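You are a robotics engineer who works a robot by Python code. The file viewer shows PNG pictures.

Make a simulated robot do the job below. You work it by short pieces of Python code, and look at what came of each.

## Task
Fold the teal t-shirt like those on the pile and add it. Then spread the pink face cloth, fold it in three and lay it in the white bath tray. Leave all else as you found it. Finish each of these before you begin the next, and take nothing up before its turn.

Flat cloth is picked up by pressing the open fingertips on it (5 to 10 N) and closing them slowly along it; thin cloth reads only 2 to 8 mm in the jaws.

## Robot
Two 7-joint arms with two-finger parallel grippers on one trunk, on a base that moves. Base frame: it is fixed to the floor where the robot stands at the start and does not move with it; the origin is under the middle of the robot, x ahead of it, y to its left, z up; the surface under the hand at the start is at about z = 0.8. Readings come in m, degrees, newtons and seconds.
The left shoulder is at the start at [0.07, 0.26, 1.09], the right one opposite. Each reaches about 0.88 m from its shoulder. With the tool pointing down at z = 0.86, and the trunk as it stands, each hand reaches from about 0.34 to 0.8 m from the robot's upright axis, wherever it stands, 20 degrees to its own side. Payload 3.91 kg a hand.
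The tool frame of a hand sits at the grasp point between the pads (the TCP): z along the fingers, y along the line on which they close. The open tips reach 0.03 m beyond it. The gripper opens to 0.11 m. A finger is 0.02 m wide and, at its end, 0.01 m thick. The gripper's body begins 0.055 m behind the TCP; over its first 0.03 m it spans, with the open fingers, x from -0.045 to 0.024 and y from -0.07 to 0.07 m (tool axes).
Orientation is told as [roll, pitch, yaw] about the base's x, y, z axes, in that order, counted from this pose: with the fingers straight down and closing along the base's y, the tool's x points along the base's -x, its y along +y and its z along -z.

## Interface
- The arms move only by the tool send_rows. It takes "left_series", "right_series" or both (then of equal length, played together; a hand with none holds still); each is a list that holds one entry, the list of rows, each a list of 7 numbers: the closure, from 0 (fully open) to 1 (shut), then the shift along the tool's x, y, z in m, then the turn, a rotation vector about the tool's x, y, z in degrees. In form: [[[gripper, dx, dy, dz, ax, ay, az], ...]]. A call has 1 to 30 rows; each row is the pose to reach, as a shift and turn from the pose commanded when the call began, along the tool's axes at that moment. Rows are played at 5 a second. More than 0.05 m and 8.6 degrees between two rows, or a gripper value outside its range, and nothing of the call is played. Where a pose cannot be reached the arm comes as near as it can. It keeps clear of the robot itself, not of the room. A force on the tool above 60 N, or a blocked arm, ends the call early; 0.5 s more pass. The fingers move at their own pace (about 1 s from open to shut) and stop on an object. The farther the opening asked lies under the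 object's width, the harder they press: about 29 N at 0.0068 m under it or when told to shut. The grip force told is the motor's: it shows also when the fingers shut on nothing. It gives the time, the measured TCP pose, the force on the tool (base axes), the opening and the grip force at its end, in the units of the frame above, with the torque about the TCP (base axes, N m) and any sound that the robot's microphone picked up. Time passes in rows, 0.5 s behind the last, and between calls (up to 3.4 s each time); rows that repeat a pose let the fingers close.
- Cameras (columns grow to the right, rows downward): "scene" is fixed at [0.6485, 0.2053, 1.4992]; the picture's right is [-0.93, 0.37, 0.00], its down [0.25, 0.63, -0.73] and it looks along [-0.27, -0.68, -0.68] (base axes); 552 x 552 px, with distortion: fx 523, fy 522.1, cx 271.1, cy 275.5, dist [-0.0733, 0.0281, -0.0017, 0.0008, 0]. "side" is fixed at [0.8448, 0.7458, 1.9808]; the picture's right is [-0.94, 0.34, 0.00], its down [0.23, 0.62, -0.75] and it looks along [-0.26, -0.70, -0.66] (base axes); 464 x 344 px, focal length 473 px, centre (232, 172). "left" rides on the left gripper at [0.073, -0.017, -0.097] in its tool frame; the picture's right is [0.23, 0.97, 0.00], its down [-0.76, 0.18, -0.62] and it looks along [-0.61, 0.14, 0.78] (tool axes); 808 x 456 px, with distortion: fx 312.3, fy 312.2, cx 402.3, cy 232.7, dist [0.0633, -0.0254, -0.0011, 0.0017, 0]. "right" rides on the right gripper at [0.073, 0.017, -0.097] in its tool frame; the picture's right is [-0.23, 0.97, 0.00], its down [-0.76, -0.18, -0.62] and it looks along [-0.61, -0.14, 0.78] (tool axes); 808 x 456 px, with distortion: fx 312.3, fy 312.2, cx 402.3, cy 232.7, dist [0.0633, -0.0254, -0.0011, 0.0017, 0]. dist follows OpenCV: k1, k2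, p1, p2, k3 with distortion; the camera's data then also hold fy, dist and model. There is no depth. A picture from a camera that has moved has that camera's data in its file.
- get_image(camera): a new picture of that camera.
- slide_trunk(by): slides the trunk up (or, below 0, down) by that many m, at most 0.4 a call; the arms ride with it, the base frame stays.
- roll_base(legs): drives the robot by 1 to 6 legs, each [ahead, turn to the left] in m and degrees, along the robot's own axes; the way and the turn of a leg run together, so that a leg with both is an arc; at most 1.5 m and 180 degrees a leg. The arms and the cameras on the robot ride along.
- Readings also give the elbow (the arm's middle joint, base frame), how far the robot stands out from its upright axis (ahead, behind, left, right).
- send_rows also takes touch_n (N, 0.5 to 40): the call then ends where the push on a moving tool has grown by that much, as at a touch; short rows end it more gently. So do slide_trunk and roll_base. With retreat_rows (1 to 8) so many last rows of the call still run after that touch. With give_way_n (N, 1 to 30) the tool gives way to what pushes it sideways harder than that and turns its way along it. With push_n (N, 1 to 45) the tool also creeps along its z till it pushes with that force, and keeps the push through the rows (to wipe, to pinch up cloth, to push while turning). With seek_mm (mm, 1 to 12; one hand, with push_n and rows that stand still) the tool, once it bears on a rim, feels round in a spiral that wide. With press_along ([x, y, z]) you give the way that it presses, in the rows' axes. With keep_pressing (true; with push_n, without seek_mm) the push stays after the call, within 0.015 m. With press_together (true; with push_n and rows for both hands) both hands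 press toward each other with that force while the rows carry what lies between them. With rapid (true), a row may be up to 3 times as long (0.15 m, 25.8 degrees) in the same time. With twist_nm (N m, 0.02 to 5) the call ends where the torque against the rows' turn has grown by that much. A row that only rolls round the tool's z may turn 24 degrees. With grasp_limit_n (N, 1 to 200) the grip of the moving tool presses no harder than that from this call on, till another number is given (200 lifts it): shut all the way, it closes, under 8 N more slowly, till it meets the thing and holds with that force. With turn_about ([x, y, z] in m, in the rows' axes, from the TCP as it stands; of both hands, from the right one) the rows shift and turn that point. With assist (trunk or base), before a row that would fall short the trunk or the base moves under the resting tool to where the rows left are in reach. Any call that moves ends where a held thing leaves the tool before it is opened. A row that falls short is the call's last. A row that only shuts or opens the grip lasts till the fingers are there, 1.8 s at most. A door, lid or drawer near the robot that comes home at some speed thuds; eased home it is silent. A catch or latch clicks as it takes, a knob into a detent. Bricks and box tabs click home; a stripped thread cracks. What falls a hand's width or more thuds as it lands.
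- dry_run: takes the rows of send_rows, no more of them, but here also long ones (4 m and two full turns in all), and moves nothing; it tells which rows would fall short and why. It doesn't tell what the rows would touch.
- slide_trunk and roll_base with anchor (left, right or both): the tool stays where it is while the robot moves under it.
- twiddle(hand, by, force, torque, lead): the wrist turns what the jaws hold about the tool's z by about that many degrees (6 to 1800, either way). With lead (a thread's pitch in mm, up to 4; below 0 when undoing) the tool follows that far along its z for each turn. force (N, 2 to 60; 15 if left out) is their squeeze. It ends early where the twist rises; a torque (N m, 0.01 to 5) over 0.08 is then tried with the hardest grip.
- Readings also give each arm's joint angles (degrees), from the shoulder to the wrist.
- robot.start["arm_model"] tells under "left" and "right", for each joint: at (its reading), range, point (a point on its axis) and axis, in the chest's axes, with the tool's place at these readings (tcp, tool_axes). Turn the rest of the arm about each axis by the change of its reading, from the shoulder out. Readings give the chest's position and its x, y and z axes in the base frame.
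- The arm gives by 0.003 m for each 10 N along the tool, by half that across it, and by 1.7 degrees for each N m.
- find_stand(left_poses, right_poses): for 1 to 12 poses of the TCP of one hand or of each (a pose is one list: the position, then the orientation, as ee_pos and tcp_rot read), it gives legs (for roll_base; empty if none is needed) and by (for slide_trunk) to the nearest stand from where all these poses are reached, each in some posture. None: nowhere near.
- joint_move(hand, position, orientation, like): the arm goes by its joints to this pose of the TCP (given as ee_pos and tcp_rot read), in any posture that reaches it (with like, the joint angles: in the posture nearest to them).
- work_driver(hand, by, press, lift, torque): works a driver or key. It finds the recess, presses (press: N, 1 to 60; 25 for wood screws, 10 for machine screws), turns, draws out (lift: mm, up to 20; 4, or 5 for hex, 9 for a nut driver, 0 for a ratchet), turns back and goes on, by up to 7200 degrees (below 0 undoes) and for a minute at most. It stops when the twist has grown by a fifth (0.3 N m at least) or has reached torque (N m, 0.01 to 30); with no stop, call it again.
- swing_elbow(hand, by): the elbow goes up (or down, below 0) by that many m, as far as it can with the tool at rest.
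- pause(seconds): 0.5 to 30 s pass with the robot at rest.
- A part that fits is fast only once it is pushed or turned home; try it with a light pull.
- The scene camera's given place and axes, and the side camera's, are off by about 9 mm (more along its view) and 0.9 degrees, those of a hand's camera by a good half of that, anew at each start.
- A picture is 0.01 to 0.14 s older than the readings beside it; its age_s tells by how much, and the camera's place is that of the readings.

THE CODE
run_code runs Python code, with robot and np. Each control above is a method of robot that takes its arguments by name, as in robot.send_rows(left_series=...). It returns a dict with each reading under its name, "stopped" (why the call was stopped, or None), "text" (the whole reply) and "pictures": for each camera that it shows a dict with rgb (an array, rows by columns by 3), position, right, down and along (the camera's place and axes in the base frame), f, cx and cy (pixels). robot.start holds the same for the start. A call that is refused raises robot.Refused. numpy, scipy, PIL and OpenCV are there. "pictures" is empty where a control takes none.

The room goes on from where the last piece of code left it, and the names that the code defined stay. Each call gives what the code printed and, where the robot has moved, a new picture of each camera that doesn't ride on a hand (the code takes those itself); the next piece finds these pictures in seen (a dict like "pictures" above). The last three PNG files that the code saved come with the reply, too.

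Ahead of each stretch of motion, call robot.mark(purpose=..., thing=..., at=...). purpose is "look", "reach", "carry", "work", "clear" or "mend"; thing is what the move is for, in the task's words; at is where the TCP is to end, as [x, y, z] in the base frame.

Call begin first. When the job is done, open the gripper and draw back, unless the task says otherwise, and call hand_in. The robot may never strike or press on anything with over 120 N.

Request:
begin()

```text
The code runs in /workdir/runs/start0.
t: 0.0
left_ee_pos: [0.4571, -0.0064, 1.0597]
left_tcp_rot: [0.1, 0.0, 0.1]
left_wrist_force: [0.0, 0.0, 0.0]
left_ft_torque: [0.0, 0.0, 0.0]
left_grip_width: 0.11
left_gripper_force: 0.1
left_joint angles: [136.2, -1.7, -110.2, 94.0, -64.6, 44.6, -172.4]
left_elbow: [0.339, 0.22, 1.355]
right_ee_pos: [0.4294, -0.4652, 1.0599]
right_tcp_rot: [0.0, 0.1, 0.0]
right_wrist_force: [0.0, 0.0, 0.0]
right_ft_torque: [0.0, 0.0, 0.0]
right_grip_width: 0.11
right_gripper_force: 0.0
right_joint angles: [-18.8, 134.7, 23.9, 107.0, -73.9, 39.1, 129.8]
right_elbow: [0.186, -0.52, 1.341]
trunk travel left (down, up): [-0.6, 0.34]
robot x, y, heading: [-0.0006, 0.0007, 0.1]
stands out: [0.5, 0.28, 0.32, 0.6]
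chest position: [0.0002, -0.0002, 1.0899]
chest axes: [[1.0, 0.0, -0.0001], [0.0, 1.0, 0.0002], [0.0001, -0.0002, 1.0]]
at 0 s; pictures: scene, side
```

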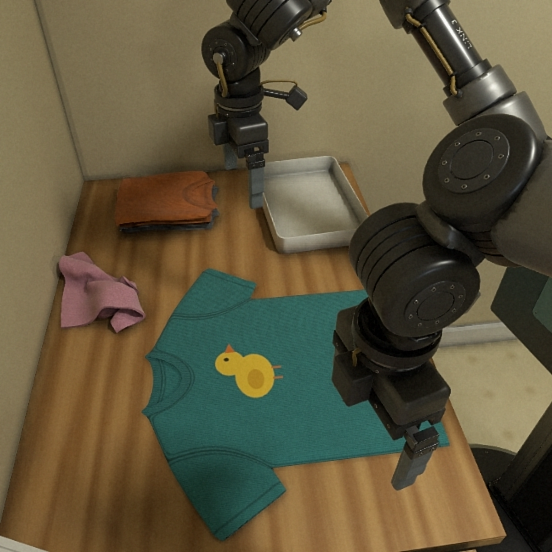

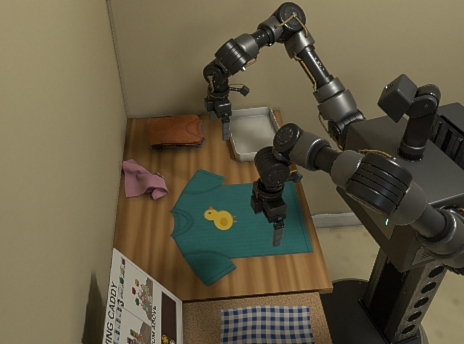

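```python
import numpy as np, cv2
from PIL import Image
print(robot.start.keys())
P={}
for c in ['scene','side','left','right']:
    r=robot.get_image(camera=c)
    p=r['pictures'][c]; P[c]=p
    print(c,{k:v for k,v in p.items() if k!='rgb'})
Image.fromarray(P['left']['rgb']).save('l.png')
Image.fromarray(P['right']['rgb']).save('r.png')
Image.fromarray(P['scene']['rgb']).resize((1104,1104),Image.LANCZOS).save('s.png')
print(robot.start['arm_model'])
```

```text
dict_keys(['stopped', 'text', 't', 'left_ee_pos', 'left_tcp_rot', 'left_wrist_force', 'left_ft_torque', 'left_grip_width', 'left_gripper_force', 'left_joint angles', 'left_elbow', 'right_ee_pos', 'right_tcp_rot', 'right_wrist_force', 'right_ft_torque', 'right_grip_width', 'right_gripper_force', 'right_joint angles', 'right_elbow', 'trunk travel left (down, up)', 'robot x, y, heading', 'stands out', 'chest position', 'chest axes', 'pictures', 'arm_model'])
scene {'position': array([0.6485, 0.2053, 1.4992]), 'right': array([-0.9301,  0.3673,  0.    ]), 'down': array([ 0.2501,  0.6334, -0.7323]), 'along': array([-0.2689, -0.6811, -0.681 ]), 'f': 523.0, 'cx': 271.1, 'cy': 275.5, 'fy': 522.1, 'dist': array([-0.0733,  0.0281, -0.0017,  0.0008,  0.    ]), 'model': 'radial', 'age_s': 0.083}
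side {'position': array([0.8448, 0.7458, 1.9808]), 'right': array([-0.9388,  0.3446,  0.    ]), 'down': array([ 0.2287,  0.623 , -0.7481]), 'along': array([-0.2578, -0.7022, -0.6636]), 'f': 472.6, 'cx': 232.0, 'cy': 172.0, 'age_s': 0.08}
left {'position': array([ 0.3836, -0.0236,  1.1566]), 'right': array([-0.2266,  0.9739,  0.0024]), 'down': array([0.7629, 0.1759, 0.6222]), 'along': array([ 0.6056,  0.1429, -0.7829]), 'f': 312.3, 'cx': 402.3, 'cy': 232.7, 'fy': 312.2, 'dist': array([ 0.0633, -0.0254, -0.0011,  0.0017,  0.    ]), 'model': 'radial', 'age_s': 0.046}
right {'position': array([ 0.3577, -0.4487,  1.1583]), 'right': array([ 2.292e-01,  9.734e-01, -6.000e-04]), 'down': array([ 0.7628, -0.1792,  0.6214]), 'along': array([ 0.6047, -0.1428, -0.7836]), 'f': 312.3, 'cx': 402.3, 'cy': 232.7, 'fy': 312.2, 'dist': array([ 0.0633, -0.0254, -0.0011,  0.0017,  0.    ]), 'model': 'radial', 'age_s': 0.041}
{'left': {'at': [136.16, -1.66, -110.17, 93.98, -64.56, 44.58, -172.45], 'range': [[-66.0, 170.0], [-23.0, 147.0], [-147.0, 147.0], [2.0, 144.0], [-84.0, 84.0], [-115.0, 115.0], [-172.0, 172.0]], 'point': [[0.0698, 0.188, 0.0], [0.0698, 0.2604, 0.0], [0.1484, 0.2571, 0.0819], [0.3389, 0.2204, 0.2649], [0.4029, 0.0007, 0.2153], [0.4568, -0.0063, 0.16], [0.4568, -0.0062, 0.105]], 'axis': [[0.0, -1.0, 0.0002], [-0.7214, 0.0001, 0.6925], [-0.6922, 0.0287, -0.7211], [0.6841, 0.3445, -0.6429], [-0.7065, 0.0938, -0.7015], [0.1301, 0.9915, 0.0016], [0.0004, -0.0016, 1.0]], 'slides': [False, False, False, False, False, False, False], 'tcp': [0.4568, -0.006, -0.03], 'tool_axes': [[-1.0, -0.0013, 0.0004], [-0.0013, 1.0, 0.0016], [-0.0004, 0.0016, -1.0]]}, 'right': {'at': [-18.84, 134.67, 23.89, 107.03, -73.89, 39.06, 129.79], 'range': [[-66.0, 170.0], [-23.0, 147.0], [-147.0, 147.0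], [2.0, 144.0], [-84.0, 84.0], [-115.0, 115.0], [-172.0, 172.0]], 'point': [[0.0698, -0.1876, 0.0001], [0.0698, -0.2599, 0.0001], [0.0956, -0.3406, 0.0757], [0.1854, -0.5201, 0.2513], [0.3981, -0.4271, 0.2206], [0.4293, -0.4647, 0.1604], [0.4292, -0.4647, 0.1054]], 'axis': [[0.0, -1.0, 0.0002], [-0.9465, 0.0001, 0.3227], [0.2269, -0.711, 0.6656], [-0.1734, 0.643, 0.746], [0.4976, -0.5965, 0.6298], [0.7684, 0.6399, -0.001], [-0.001, -0.0003, -1.0]], 'slides': [False, False, False, False, False, False, False], 'tcp': [0.4291, -0.4648, -0.0296], 'tool_axes': [[-1.0, 0.0, 0.001], [0.0, 1.0, -0.0003], [-0.001, -0.0003, -1.0]]}}
at 0 s; pictures: l.png, r.png, s.png
```

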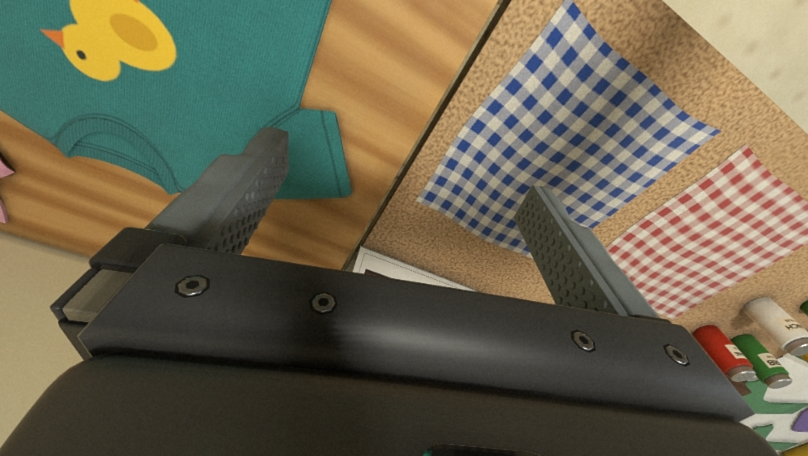

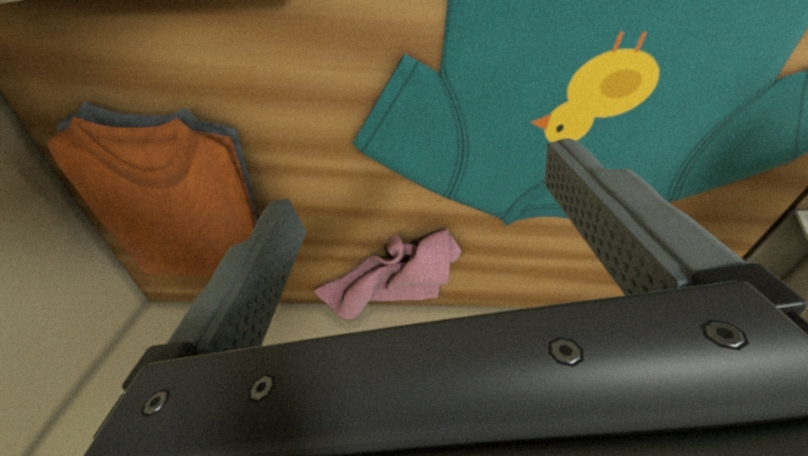

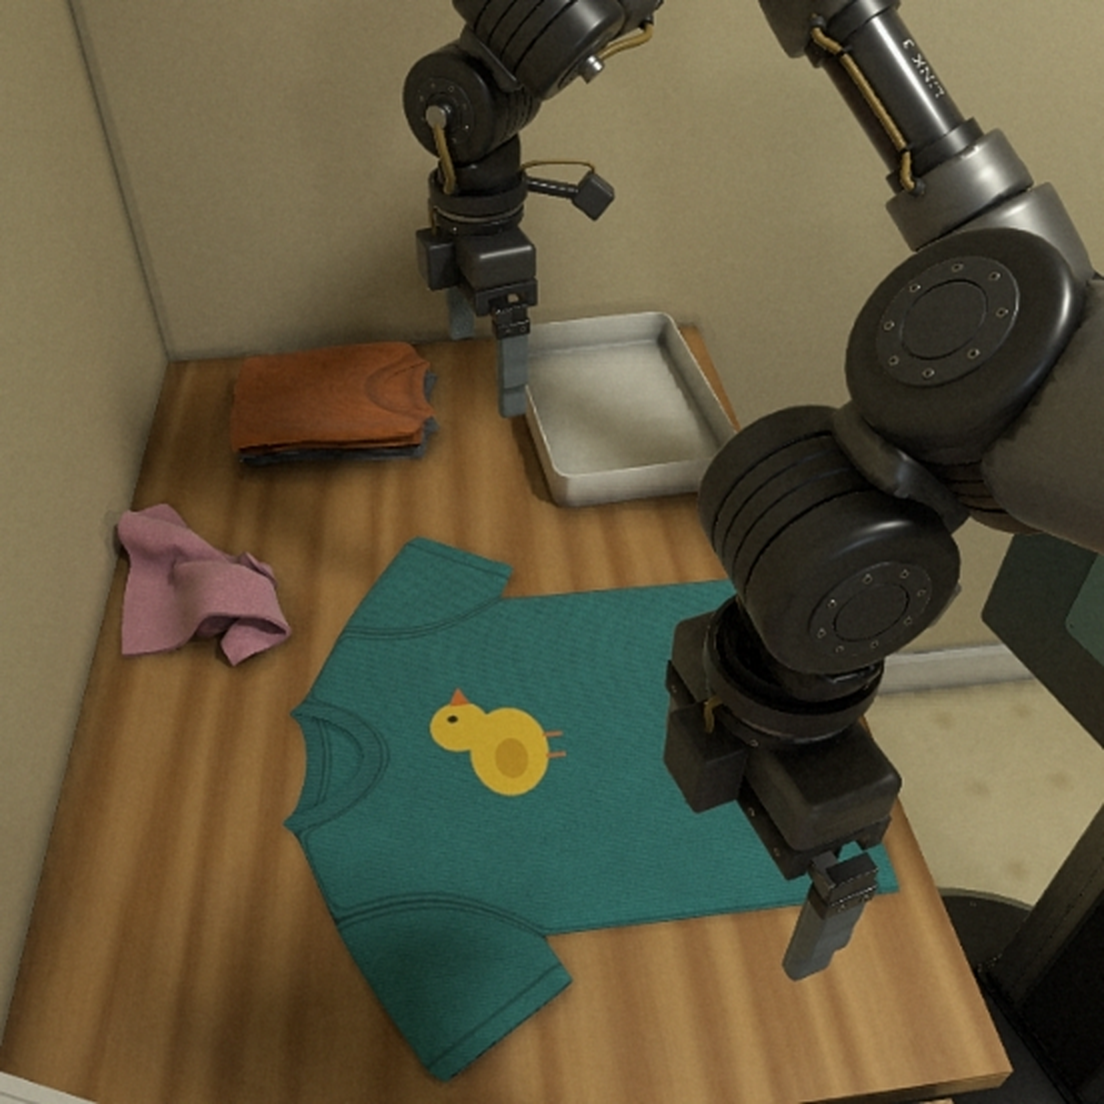

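```python
def Kd(p):
    K=np.array([[p['f'],0,p['cx']],[0,p.get('fy',p['f']),p['cy']],[0,0,1.]])
    d=np.array(p.get('dist',np.zeros(5)),float)
    return K,d
def Rm(p):
    R=np.array([p['right'],p['down'],p['along']],float)
    U,S,Vt=np.linalg.svd(R); return U@Vt
def proj(p,X):
    X=np.asarray(X,float); sh=X.shape[:-1]; X=X.reshape(-1,3)
    K,d=Kd(p); c=(X-np.array(p['position']))@Rm(p).T
    x=c[:,0]/c[:,2]; y=c[:,1]/c[:,2]; r2=x*x+y*y
    k=1+d[0]*r2+d[1]*r2*r2
    xd=x*k+2*d[2]*x*y+d[3]*(r2+2*x*x); yd=y*k+d[2]*(r2+2*y*y)+2*d[3]*x*y
    uv=np.stack([K[0,0]*xd+K[0,2],K[1,1]*yd+K[1,2]],-1)
    uv[(c[:,2]<=0.01)|(r2>3.2)]=-1e4
    return uv.reshape(sh+(2,))
def ray(p,uv):
    K,d=Kd(p)
    n=cv2.undistortPointsIter(np.array(uv,float).reshape(-1,1,2),K,d,None,None,(cv2.TERM_CRITERIA_COUNT|cv2.TERM_CRITERIA_EPS,50,1e-9)).reshape(-1,2)
    v=np.c_[n,np.ones(len(n))]@Rm(p); return v/np.linalg.norm(v,axis=1,keepdims=True)
def bp(p,uv,z=0.8):
    v=ray(p,uv); o=np.array(p['position']); t=(z-o[2])/v[:,2]
    return o+v*t[:,None]
def tri(*obs):
    A=np.zeros((3,3));b=np.zeros(3);L=[]
    for p,uv in obs:
        v=ray(p,uv)[0];o=np.array(p['position']);M=np.eye(3)-np.outer(v,v);A+=M;b+=M@o;L.append((M,o))
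    X=np.linalg.solve(A,b); return X,[float(np.linalg.norm(M@(X-o))) for M,o in L]
def top(p,z=0.8,xr=(0.2,1.0),yr=(-0.95,0.2),s=1000,grid=True,step=0.05):
    # picture: up = +x, left = +y
    H=int((xr[1]-xr[0])*s);W=int((yr[1]-yr[0])*s)
    xs=xr[1]-(np.arange(H)+.5)/s; ys=yr[1]-(np.arange(W)+.5)/s
    X=np.stack([np.repeat(xs[:,None],W,1),np.repeat(ys[None],H,0),np.full((H,W),z)],-1)
    uv=proj(p,X).astype(np.float32)
    im=cv2.remap(np.ascontiguousarray(p['rgb']),uv[...,0],uv[...,1],cv2.INTER_CUBIC)
    if grid:
        ov=im.copy()
        for x in np.arange(np.ceil(xr[0]/step-1e-6)*step,xr[1],step):
            r=int((xr[1]-x)*s); cv2.line(ov,(0,r),(W,r),(255,255,255),1)
        for y in np.arange(np.ceil(yr[0]/step-1e-6)*step,yr[1],step):
            c=int((yr[1]-y)*s); cv2.line(ov,(c,0),(c,H),(255,255,255),1)
        im=cv2.addWeighted(im,.78,ov,.22,0)
        for x in np.arange(np.ceil(xr[0]/step-1e-6)*step,xr[1],step):
            r=int((xr[1]-x)*s); cv2.putText(im,'%.2f'%x,(2,r-2),0,.38,(255,255,0),1)
        for y in np.arange(np.ceil(yr[0]/step-1e-6)*step,yr[1],step):
            c=int((yr[1]-y)*s); cv2.putText(im,'%.2f'%y,(c-16,12),0,.36,(255,255,0),1)
    return im
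def save(im,n): Image.fromarray(im).save(n)
P0=dict(P)
save(top(P['scene']),'ts.png'); save(top(P['side']),'td.png'); save(top(P['right']),'tr.png')
```

```text
at 0 s; pictures: ts.png, td.png, tr.png
```

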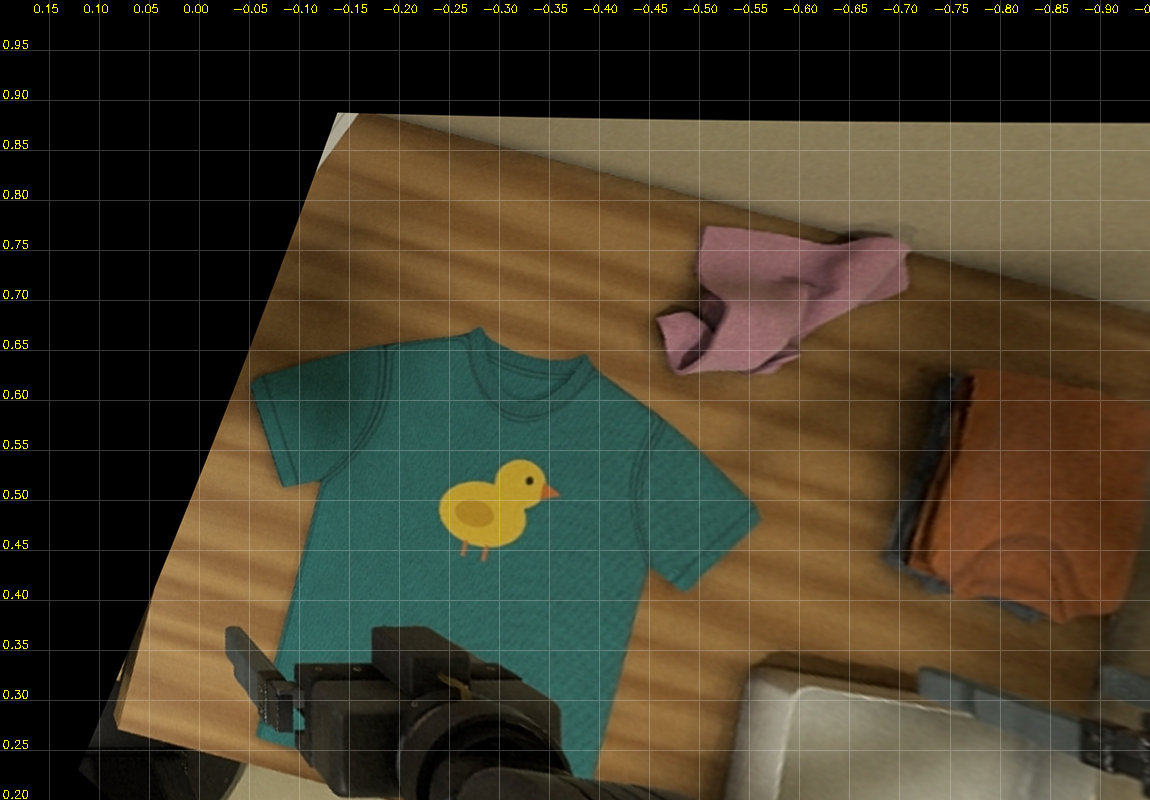

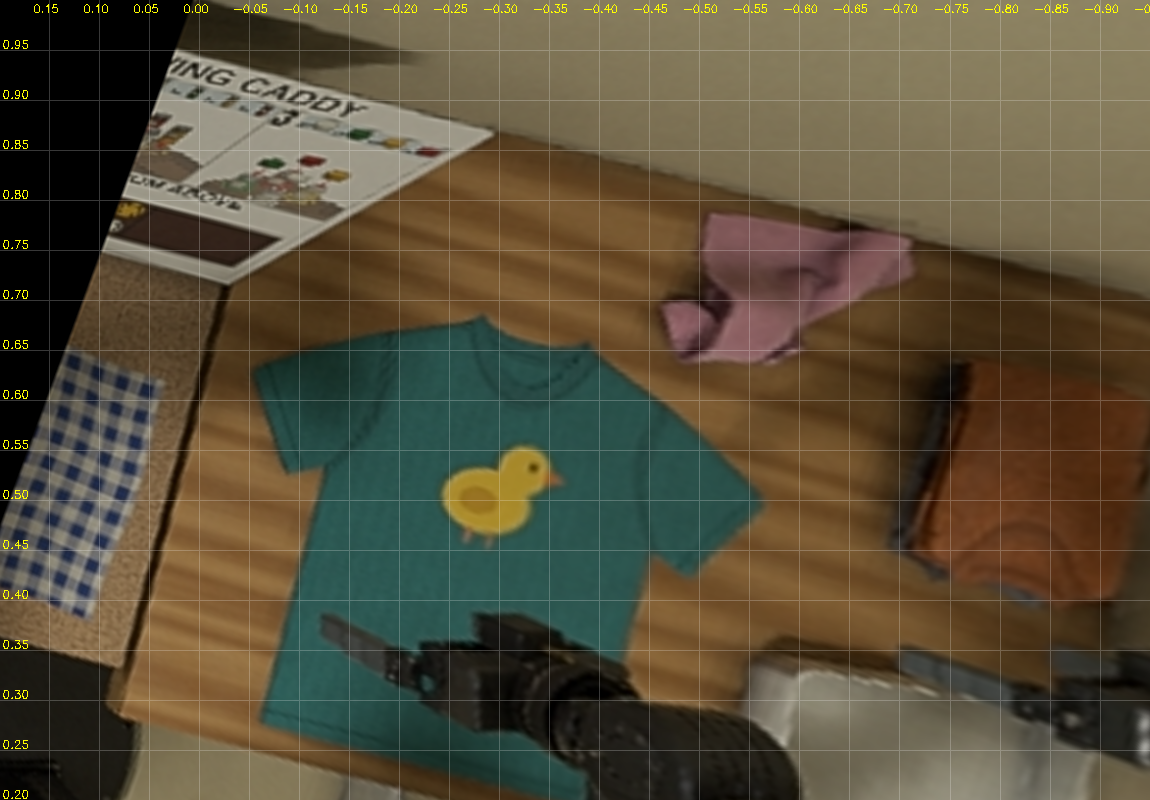

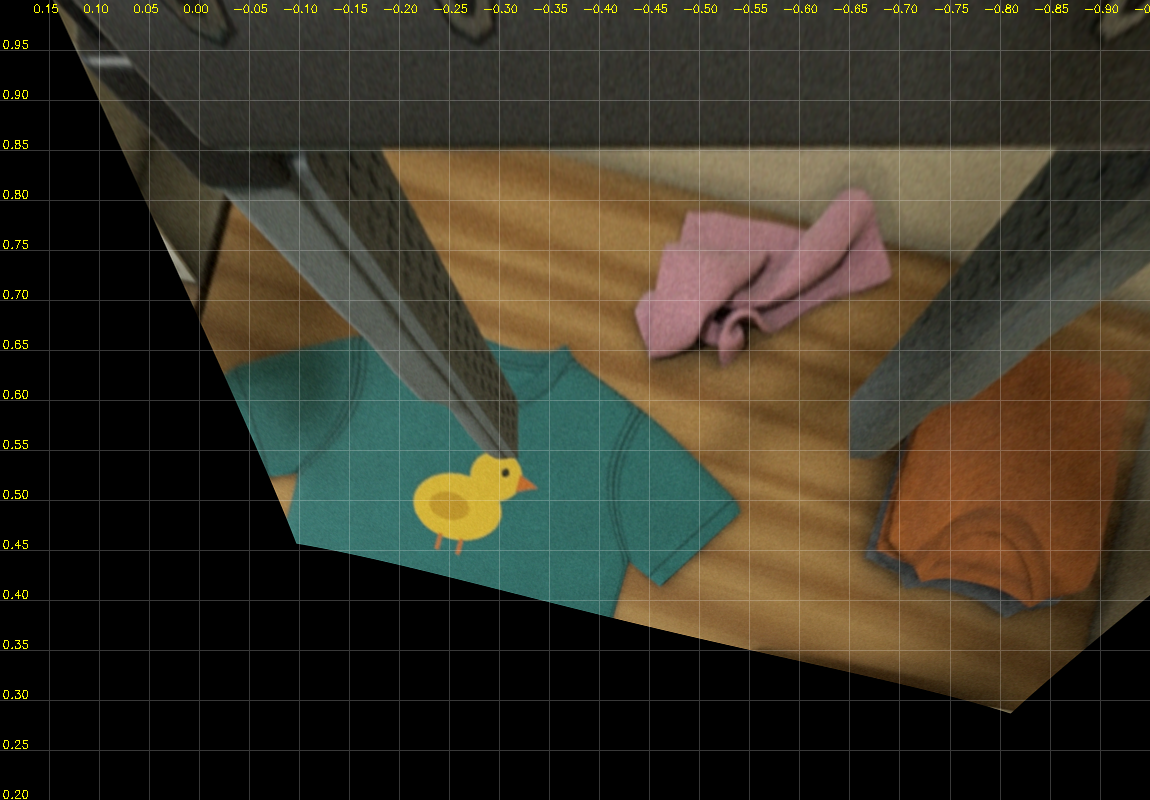

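```python
def crop(p,x0,y0,x1,y1,k=5,gain=1.0):
    im=p['rgb'][y0:y1,x0:x1]
    im=cv2.resize(im,None,fx=k,fy=k,interpolation=cv2.INTER_CUBIC)
    return np.clip(im.astype(float)*gain,0,255).astype(np.uint8)
save(crop(P['scene'],100,155,240,250,8,1.6),'a.png')
save(crop(P['right'],30,80,290,300,4,1.6),'b.png')
save(top(P['left'],xr=(0.2,1.0),yr=(-0.6,0.5)),'c.png')
```

```text
at 0 s; pictures: a.png, b.png, c.png
```

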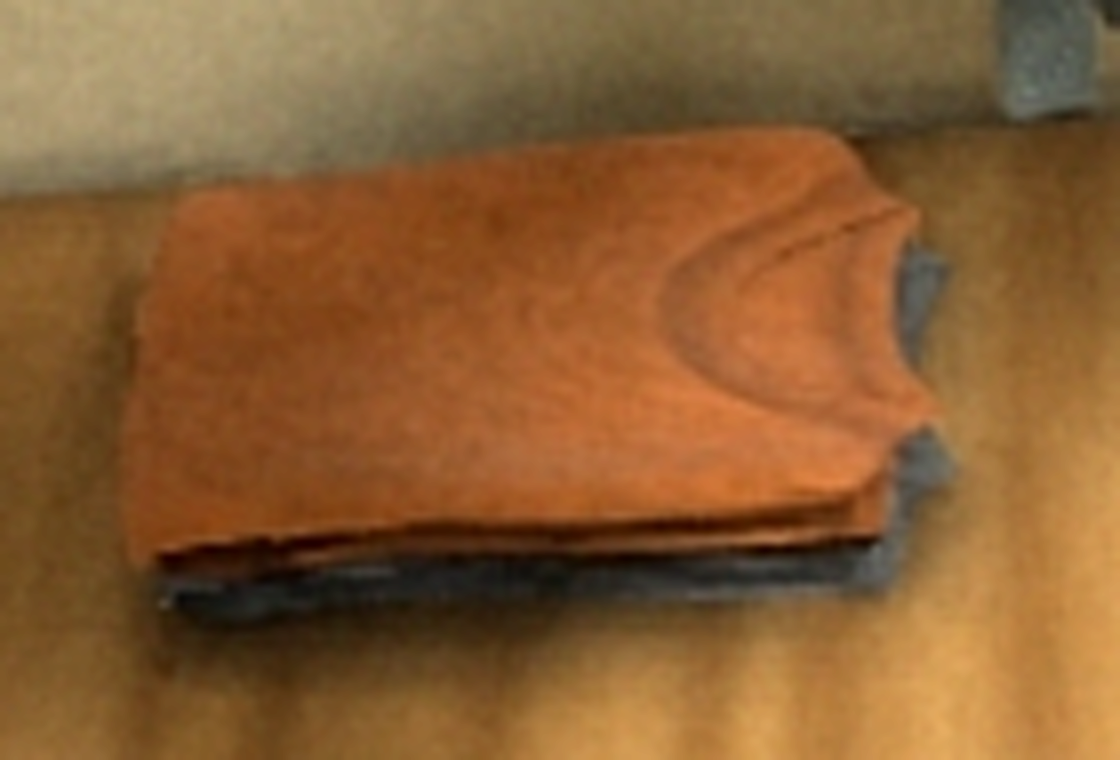

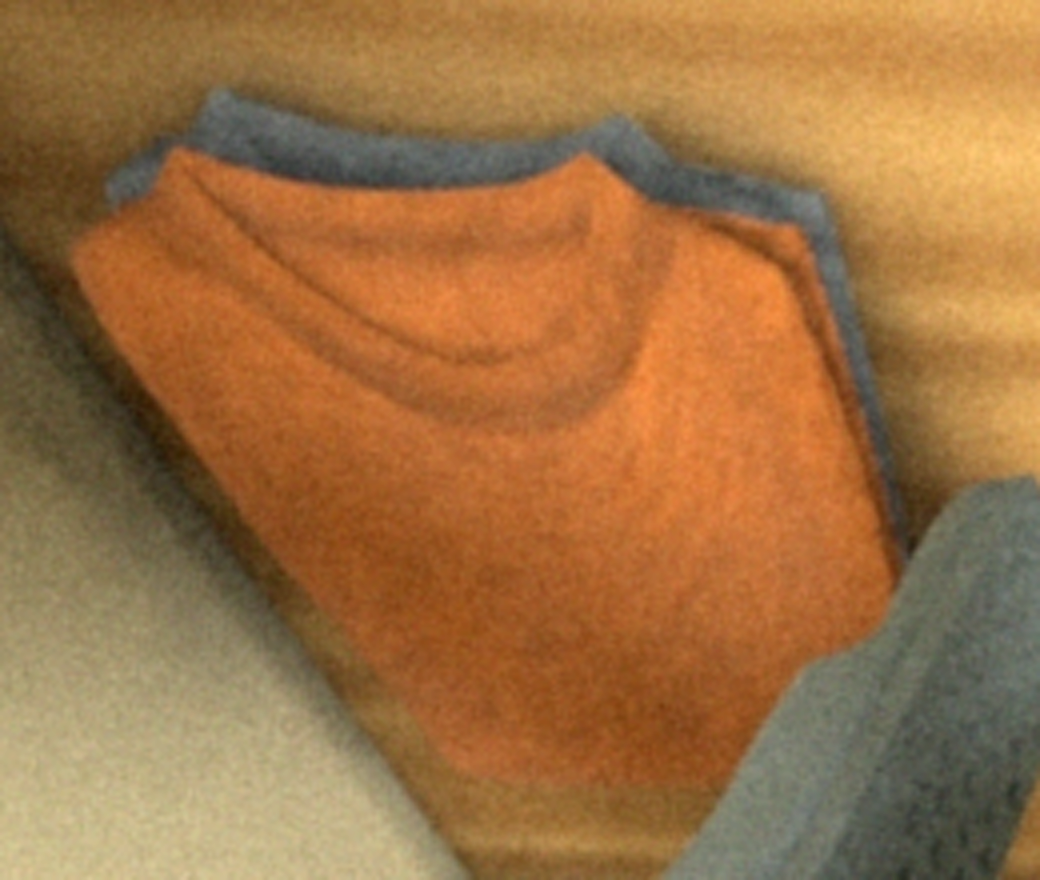

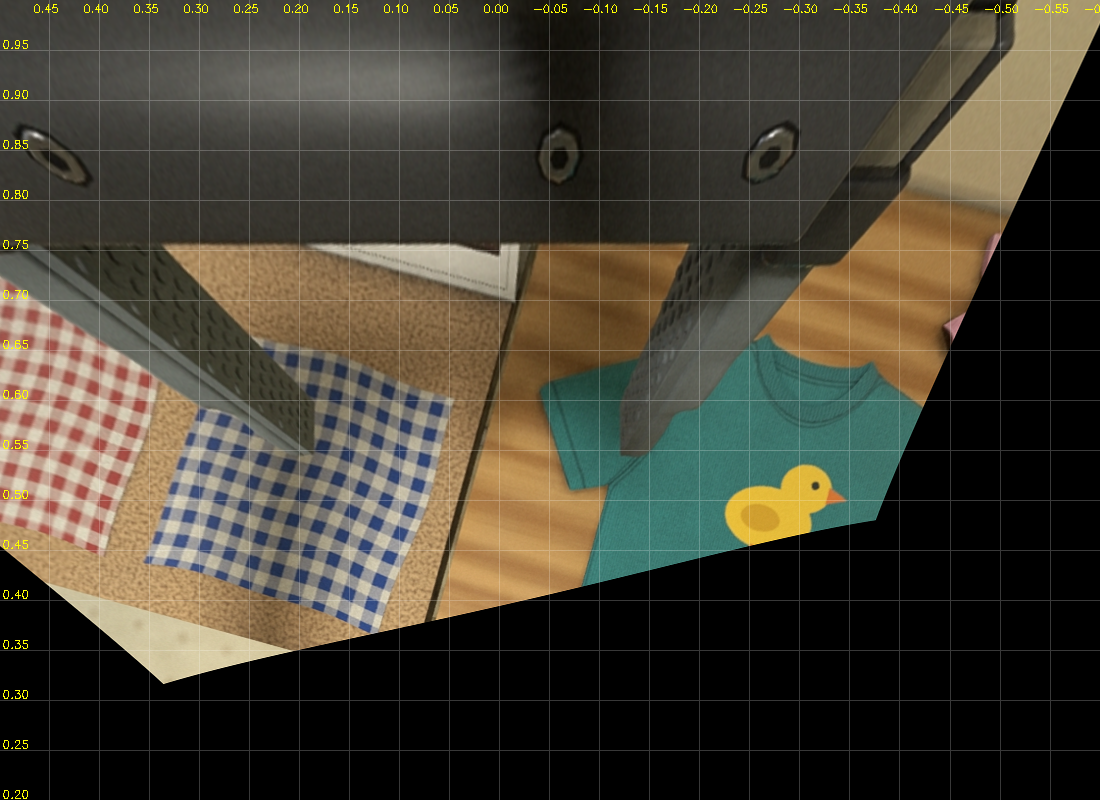

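```python
im=cv2.resize(P['side']['rgb'],None,fx=3,fy=3,interpolation=cv2.INTER_CUBIC)
im=np.clip(255*(im/255.)**0.7,0,255).astype(np.uint8)
a=np.linspace(0,2*np.pi,60)
for r,z in [(0.28,0.0),(0.28,0.25)]:
    uv=proj(P['side'],np.c_[r*np.cos(a),r*np.sin(a),np.full(60,z)])*3+1
    for q in uv: cv2.circle(im,(int(q[0]),int(q[1])),1,(255,0,0) if z==0 else (0,255,0),-1)
save(im,'a.png')
save(crop(P['scene'],130,250,310,552,4,1.3),'b.png')
save(crop(P['left'],0,0,380,240,3,1.2),'c.png')
```

```text
at 0 s; pictures: a.png, b.png, c.png
```

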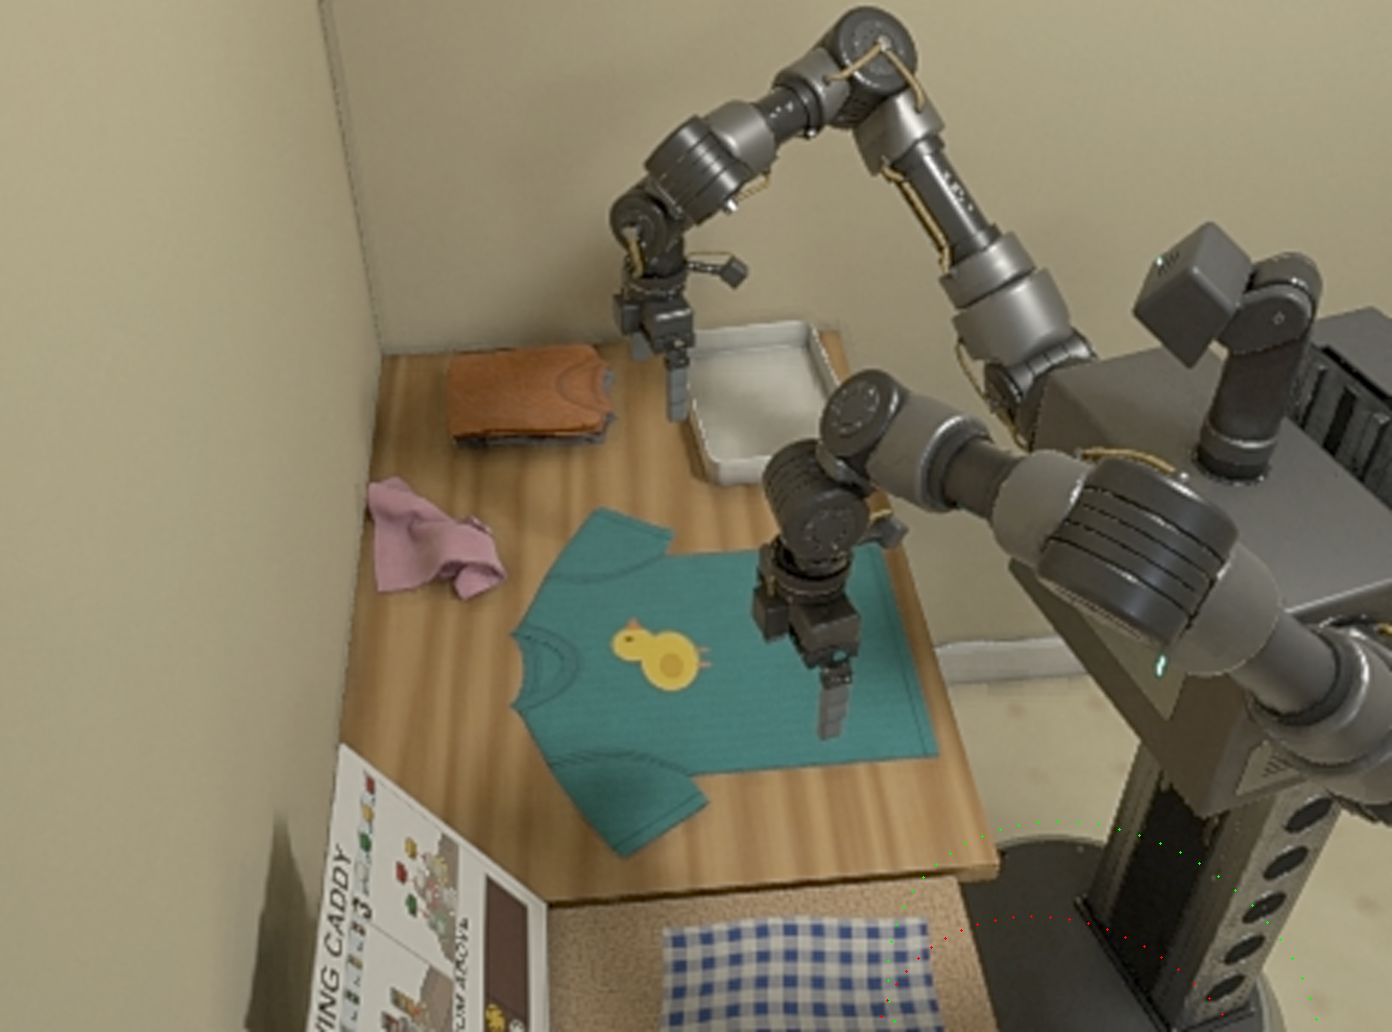

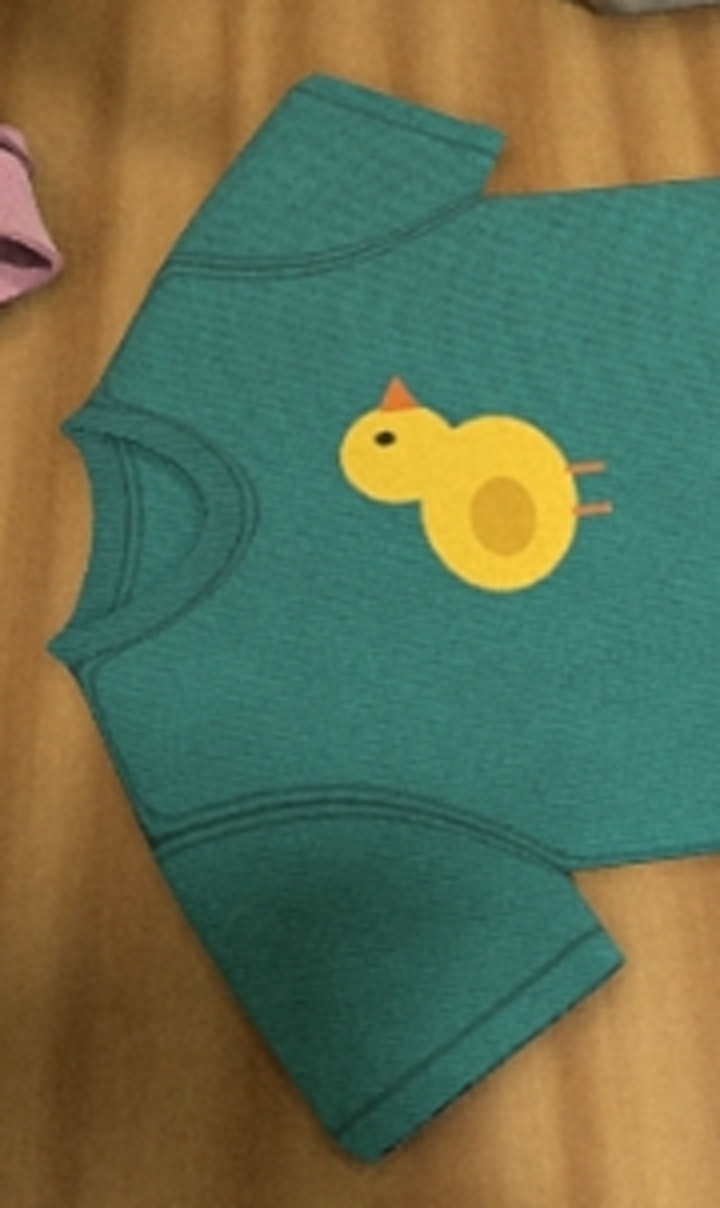

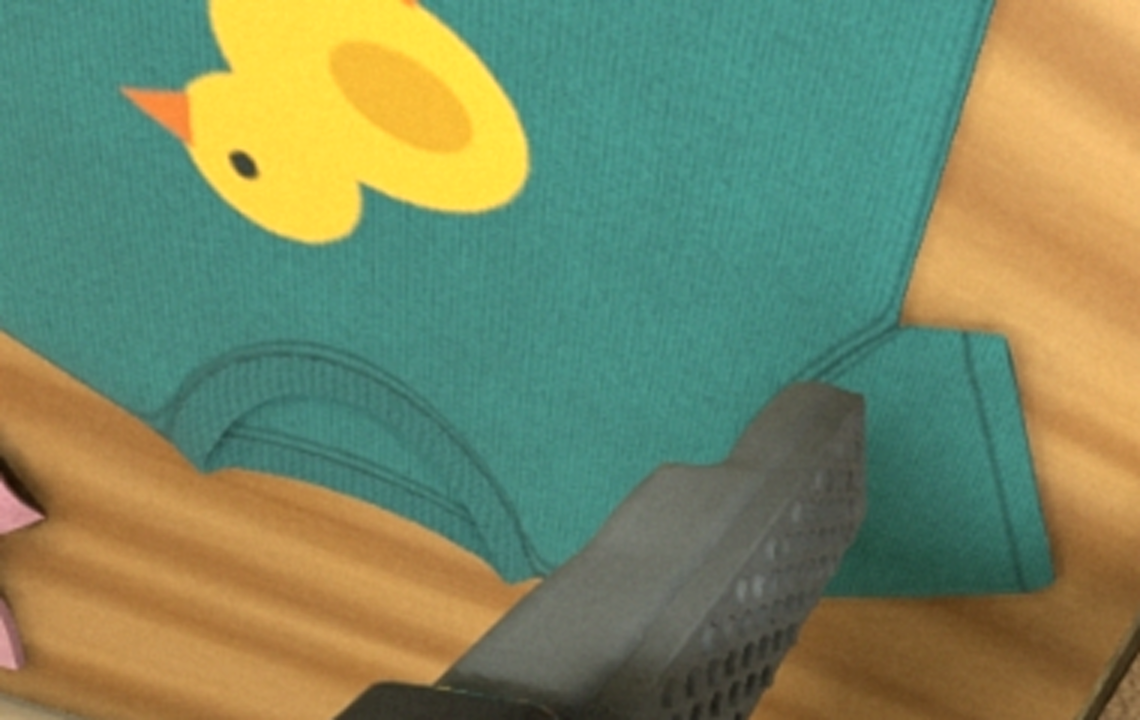

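```python
from scipy.optimize import least_squares
from scipy.spatial.transform import Rotation as Rot
def un(c,off,k): return (np.array(c,float)+.5)/k-.5+np.array(off)
OBS={'scene':{k:un(v,(130,250),4) for k,v in dict(eye=(385,438),beak=(396,375),rst=(313,72),rsl=(505,133),rap=(482,197),rc=(61,430),lc=(47,650),lst=(372,1165),lsl=(624,962),lap=(571,873),f1=(606,466),f2=(611,508)).items()},
'left':{k:un(v,(0,0),3) for k,v in dict(eye=(243,164),beak=(120,88),rc=(207,472),lc=(513,584),lap=(899,326),lsl=(1006,336),lst=(1056,588)).items()},
'right':{k:np.array(v,float) for k,v in dict(eye=(559.5,128),beak=(530,122),rst=(353,145),rsl=(405,54),rap=(440,71),rc=(506,223),f1=(621,31),f2=(644,32)).items()},
'side':{k:un(v,(0,0),3) for k,v in dict(eye=(631,638),beak=(634,619),rst=(601,507),rsl=(675,531),rap=(666,556),rc=(510,634),lc=(511,706),lst=(625,857),lsl=(709,802),lap=(694,775),lh=(939,755),rh=(877,545)).items()}}
OBS['scene']['lh']=un((898,891),(0,0),2)
# show predicted fingertips
def tipcorners(pos,w,R=np.diag([-1,1,-1.])):
    o=[]
    for s in (1,-1):
        for x in (-.01,.01):
            for y in (w/2,w/2+.01): o.append(np.array(pos)+R@np.array([x,s*y,.03]))
    return np.array(o)
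ims=[]
for c,box,k in [('scene',(370,440,450,510),8),('scene',(210,150,290,220),8),('side',(255,215,295,250),16),('side',(200,110,240,145),16)]:
    im=crop(P[c],*box,k,1.5)
    for h in ('left','right'):
        for q in proj(P[c],tipcorners(robot.start[h+'_ee_pos'],.11)):
            cv2.circle(im,(int((q[0]-box[0]+.5)*k),int((q[1]-box[1]+.5)*k)),3,(255,0,0),-1)
    ims.append(im)
save(np.vstack([np.hstack(ims[:2]),np.hstack(ims[2:])]),'a.png')
ims=[]
for c in ('left','right'):
    im=crop(P[c],200,100,650,280,3,1.5)
    for q in proj(P[c],tipcorners(robot.start[c+'_ee_pos'],.11)):
        cv2.circle(im,(int((q[0]-200+.5)*3),int((q[1]-100+.5)*3)),3,(255,0,0),-1)
    ims.append(im)
save(np.vstack(ims),'b.png')
```

```text
at 0 s; pictures: a.png, b.png
```

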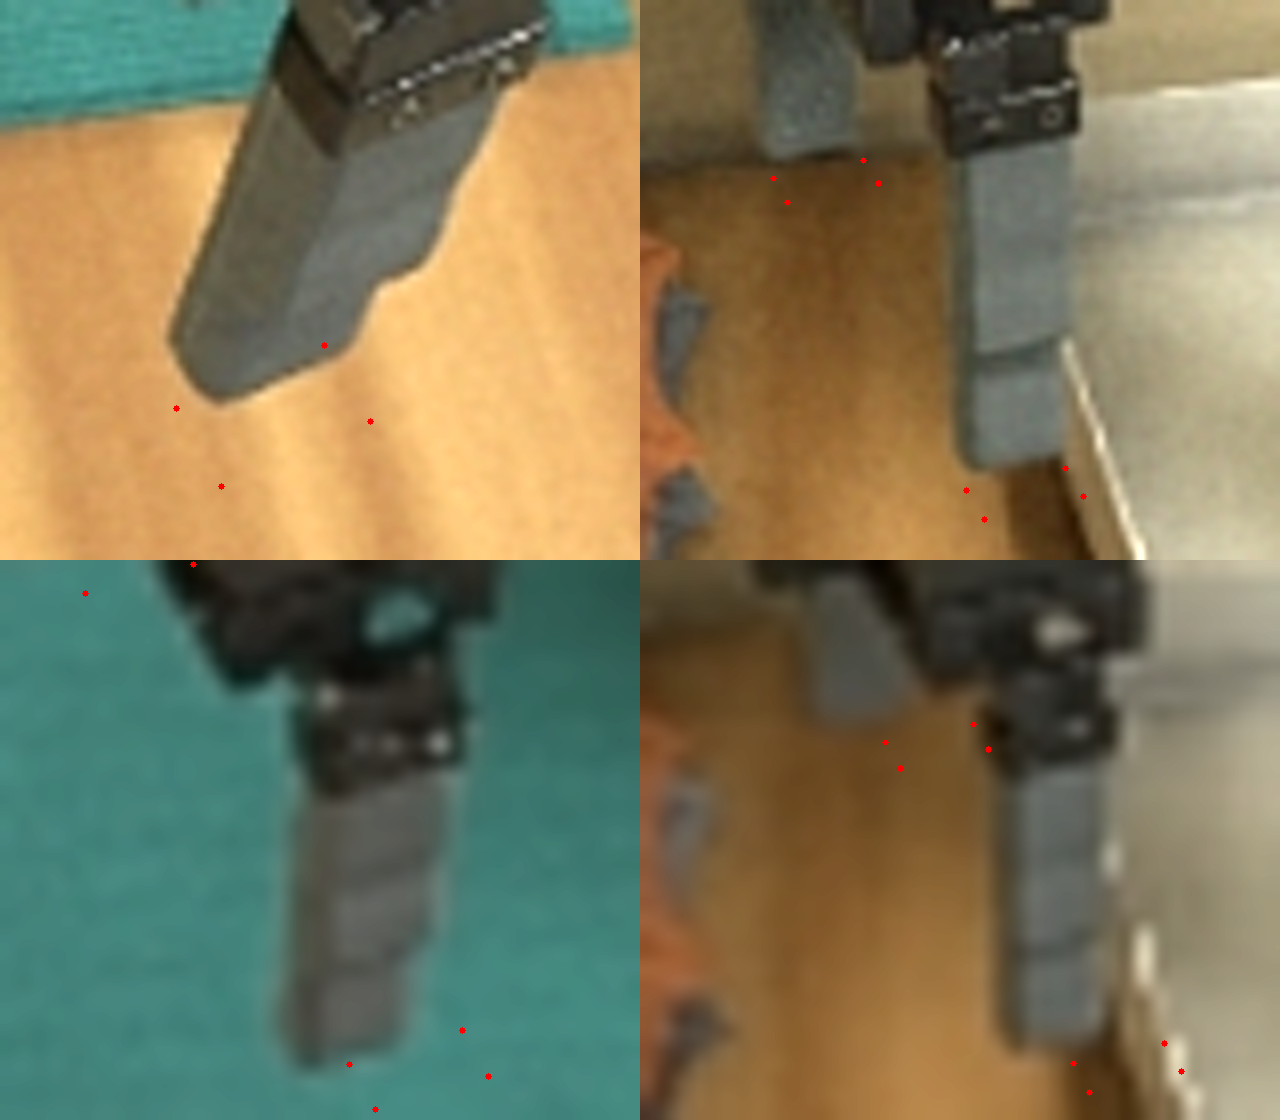

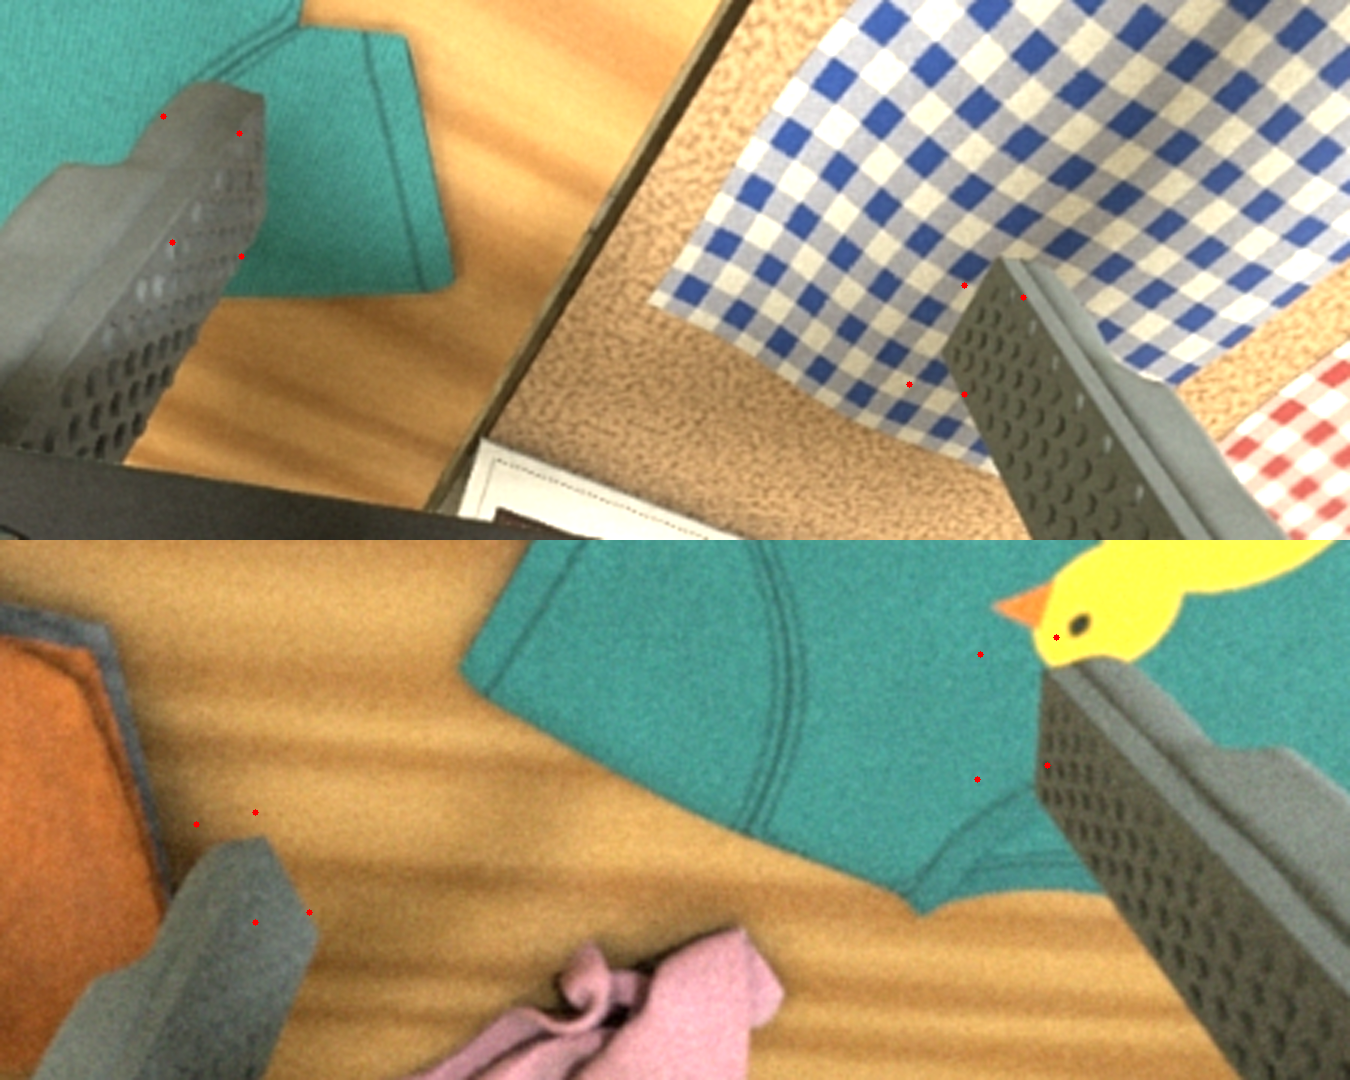

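```python
def Rrpy(rpy): return Rot.from_euler('xyz',rpy,degrees=True).as_matrix()@np.diag([-1,1,-1.])
st=robot.start
def tp(h,x,y): return np.array(st[h+'_ee_pos'])+Rrpy(st[h+'_tcp_rot'])@np.array([x,y,.03])
KN={'scene':[(tp('left',-.01,.055),un((168,335),(370,440),8)),(tp('left',-.01,.064),un((215,405),(370,440),8)),(tp('left',.01,.064),un((355,350),(370,440),8)),
 (tp('right',-.01,.064),un((975-640,471),(210,150),8)),(tp('right',.01,.064),un((1068-640,452),(210,150),8)),(tp('right',-.01,-.055),un((772-640,158),(210,150),8)),(tp('right',.01,-.055),un((858-640,143),(210,150),8))],
'side':[(tp('left',-.01,.064),un((305,1070-560),(255,215),16)),(tp('left',.01,.064),un((405,1045-560),(255,215),16)),(tp('right',-.01,.064),un((1020-640,1052-560),(200,110),16)),(tp('right',.01,.064),un((1103-640,1035-560),(200,110),16)),(tp('right',-.01,-.055),un((828-640,728-560),(200,110),16))],
'left':[(tp('left',.01,-.055),un((265,95),(200,100),3)),(tp('left',-.01,-.055),un((266,217),(200,100),3)),(tp('left',.01,.055),un((1000,257),(200,100),3)),(tp('left',-.01,.055),un((942,352),(200,100),3))],
'right':[(tp('right',.01,-.055),un((264,836-540),(200,100),3)),(tp('right',-.01,-.055),un((318,935-540),(200,100),3)),(tp('right',.01,.055),un((1043,669-540),(200,100),3)),(tp('right',-.01,.055),un((1036,797-540),(200,100),3))]}
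cams=['scene','side','left','right']
names=sorted({k for c in OBS for k in OBS[c]})
def corr(p,d):
    q=dict(p); R=Rm(p)
    q['position']=np.array(p['position'])+R.T@d[:3]
    R2=Rot.from_rotvec(d[3:]).as_matrix()@R
    q['right'],q['down'],q['along']=R2
    return q
def res(x):
    r=[]; z=x[24]; pts=x[25:].reshape(-1,2)
    for i,c in enumerate(cams):
        d=x[6*i:6*i+6]; q=corr(P0[c],d); s=1 if i<2 else .6
        r+=list(d[:3]/(np.array([.005,.005,.009])*s))+list(d[3:]/np.radians(.55*s))
        for k,uv in OBS[c].items():
            r+=list((proj(q,np.r_[pts[names.index(k)],z])-uv)/.7)
        for X,uv in KN[c]: r+=list((proj(q,X)-uv)/(1.0 if i<2 else 1.5))
    r.append((z-.8)/.02)
    return np.array(r)
x0=np.r_[np.zeros(24),.8,np.concatenate([bp(P0['side' if k in OBS['side'] else 'scene'],OBS['side' if k in OBS['side'] else 'scene'][k])[0,:2] for k in names])]
S=least_squares(res,x0,x_scale=.01); x=S.x
print('rms',np.sqrt(np.mean(S.fun**2)),'z',x[24],'+-',np.sqrt(np.linalg.inv(S.jac.T@S.jac)[24,24]))
CD={c:x[6*i:6*i+6] for i,c in enumerate(cams)}
for c in cams: print(c,np.round(CD[c][:3]*1000,1),np.round(np.degrees(CD[c][3:]),2))
F={k:x[25+2*i:27+2*i] for i,k in enumerate(names)}
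for k in F: print(k,F[k].round(4))
ZT=x[24]
def pic(c):
    return corr(robot.get_image(camera=c)['pictures'][c],CD[c])
C0={c:corr(P0[c],CD[c]) for c in cams}
for nm,uv in dict(fl=(999,862),fr=(838,331),br=(383,355),bl=(343,740),lmid=(548,902)).items(): print(nm,bp(C0['side'],un(uv,(0,0),3),ZT).round(3))
for nm,uv in dict(fl=(1011,1070),fr=(693,327),br=(170,361),bl=(2,1070)).items(): print(nm,bp(C0['scene'],un(uv,(0,0),2),ZT).round(3))
```

```text
rms 0.6708433797429709 z 0.8036506870990977 +- 0.0012950026106864404
scene [ 0.8  2.  -1.3] [ 0.48 -0.08 -0.39]
side [ 3.7 -1.2  1.5] [ 0.31 -0.37 -0.2 ]
left [-4.6  3.5  2.6] [ 0.48 -0.1   0.19]
right [-5.2 -4.7  8.2] [ 0.16 -0.21  0.02]
beak [ 0.5073 -0.3461]
eye [ 0.522  -0.3154]
f1 [ 0.4429 -0.2687]
f2 [ 0.4488 -0.2485]
lap [ 0.5226 -0.1097]
lc [ 0.6741 -0.2672]
lh [ 0.2723 -0.044 ]
lsl [ 0.5176 -0.0723]
lst [ 0.6194 -0.0405]
rap [ 0.4358 -0.4329]
rc [ 0.6457 -0.3714]
rh [ 0.1905 -0.3586]
rsl [ 0.4132 -0.4643]
rst [ 0.4868 -0.5418]
fl [[0.279 0.094 0.804]]
fr [[ 0.043 -0.791  0.804]]
br [[ 0.675 -0.963  0.804]]
bl [[ 0.853 -0.283  0.804]]
lmid [[ 0.704 -0.018  0.804]]
fl [[0.28  0.092 0.804]]
fr [[ 0.049 -0.786  0.804]]
br [[ 0.672 -0.96   0.804]]
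bl [[ 0.886 -0.151  0.804]]
at 0 s; pictures: none, as the robot has not moved
```

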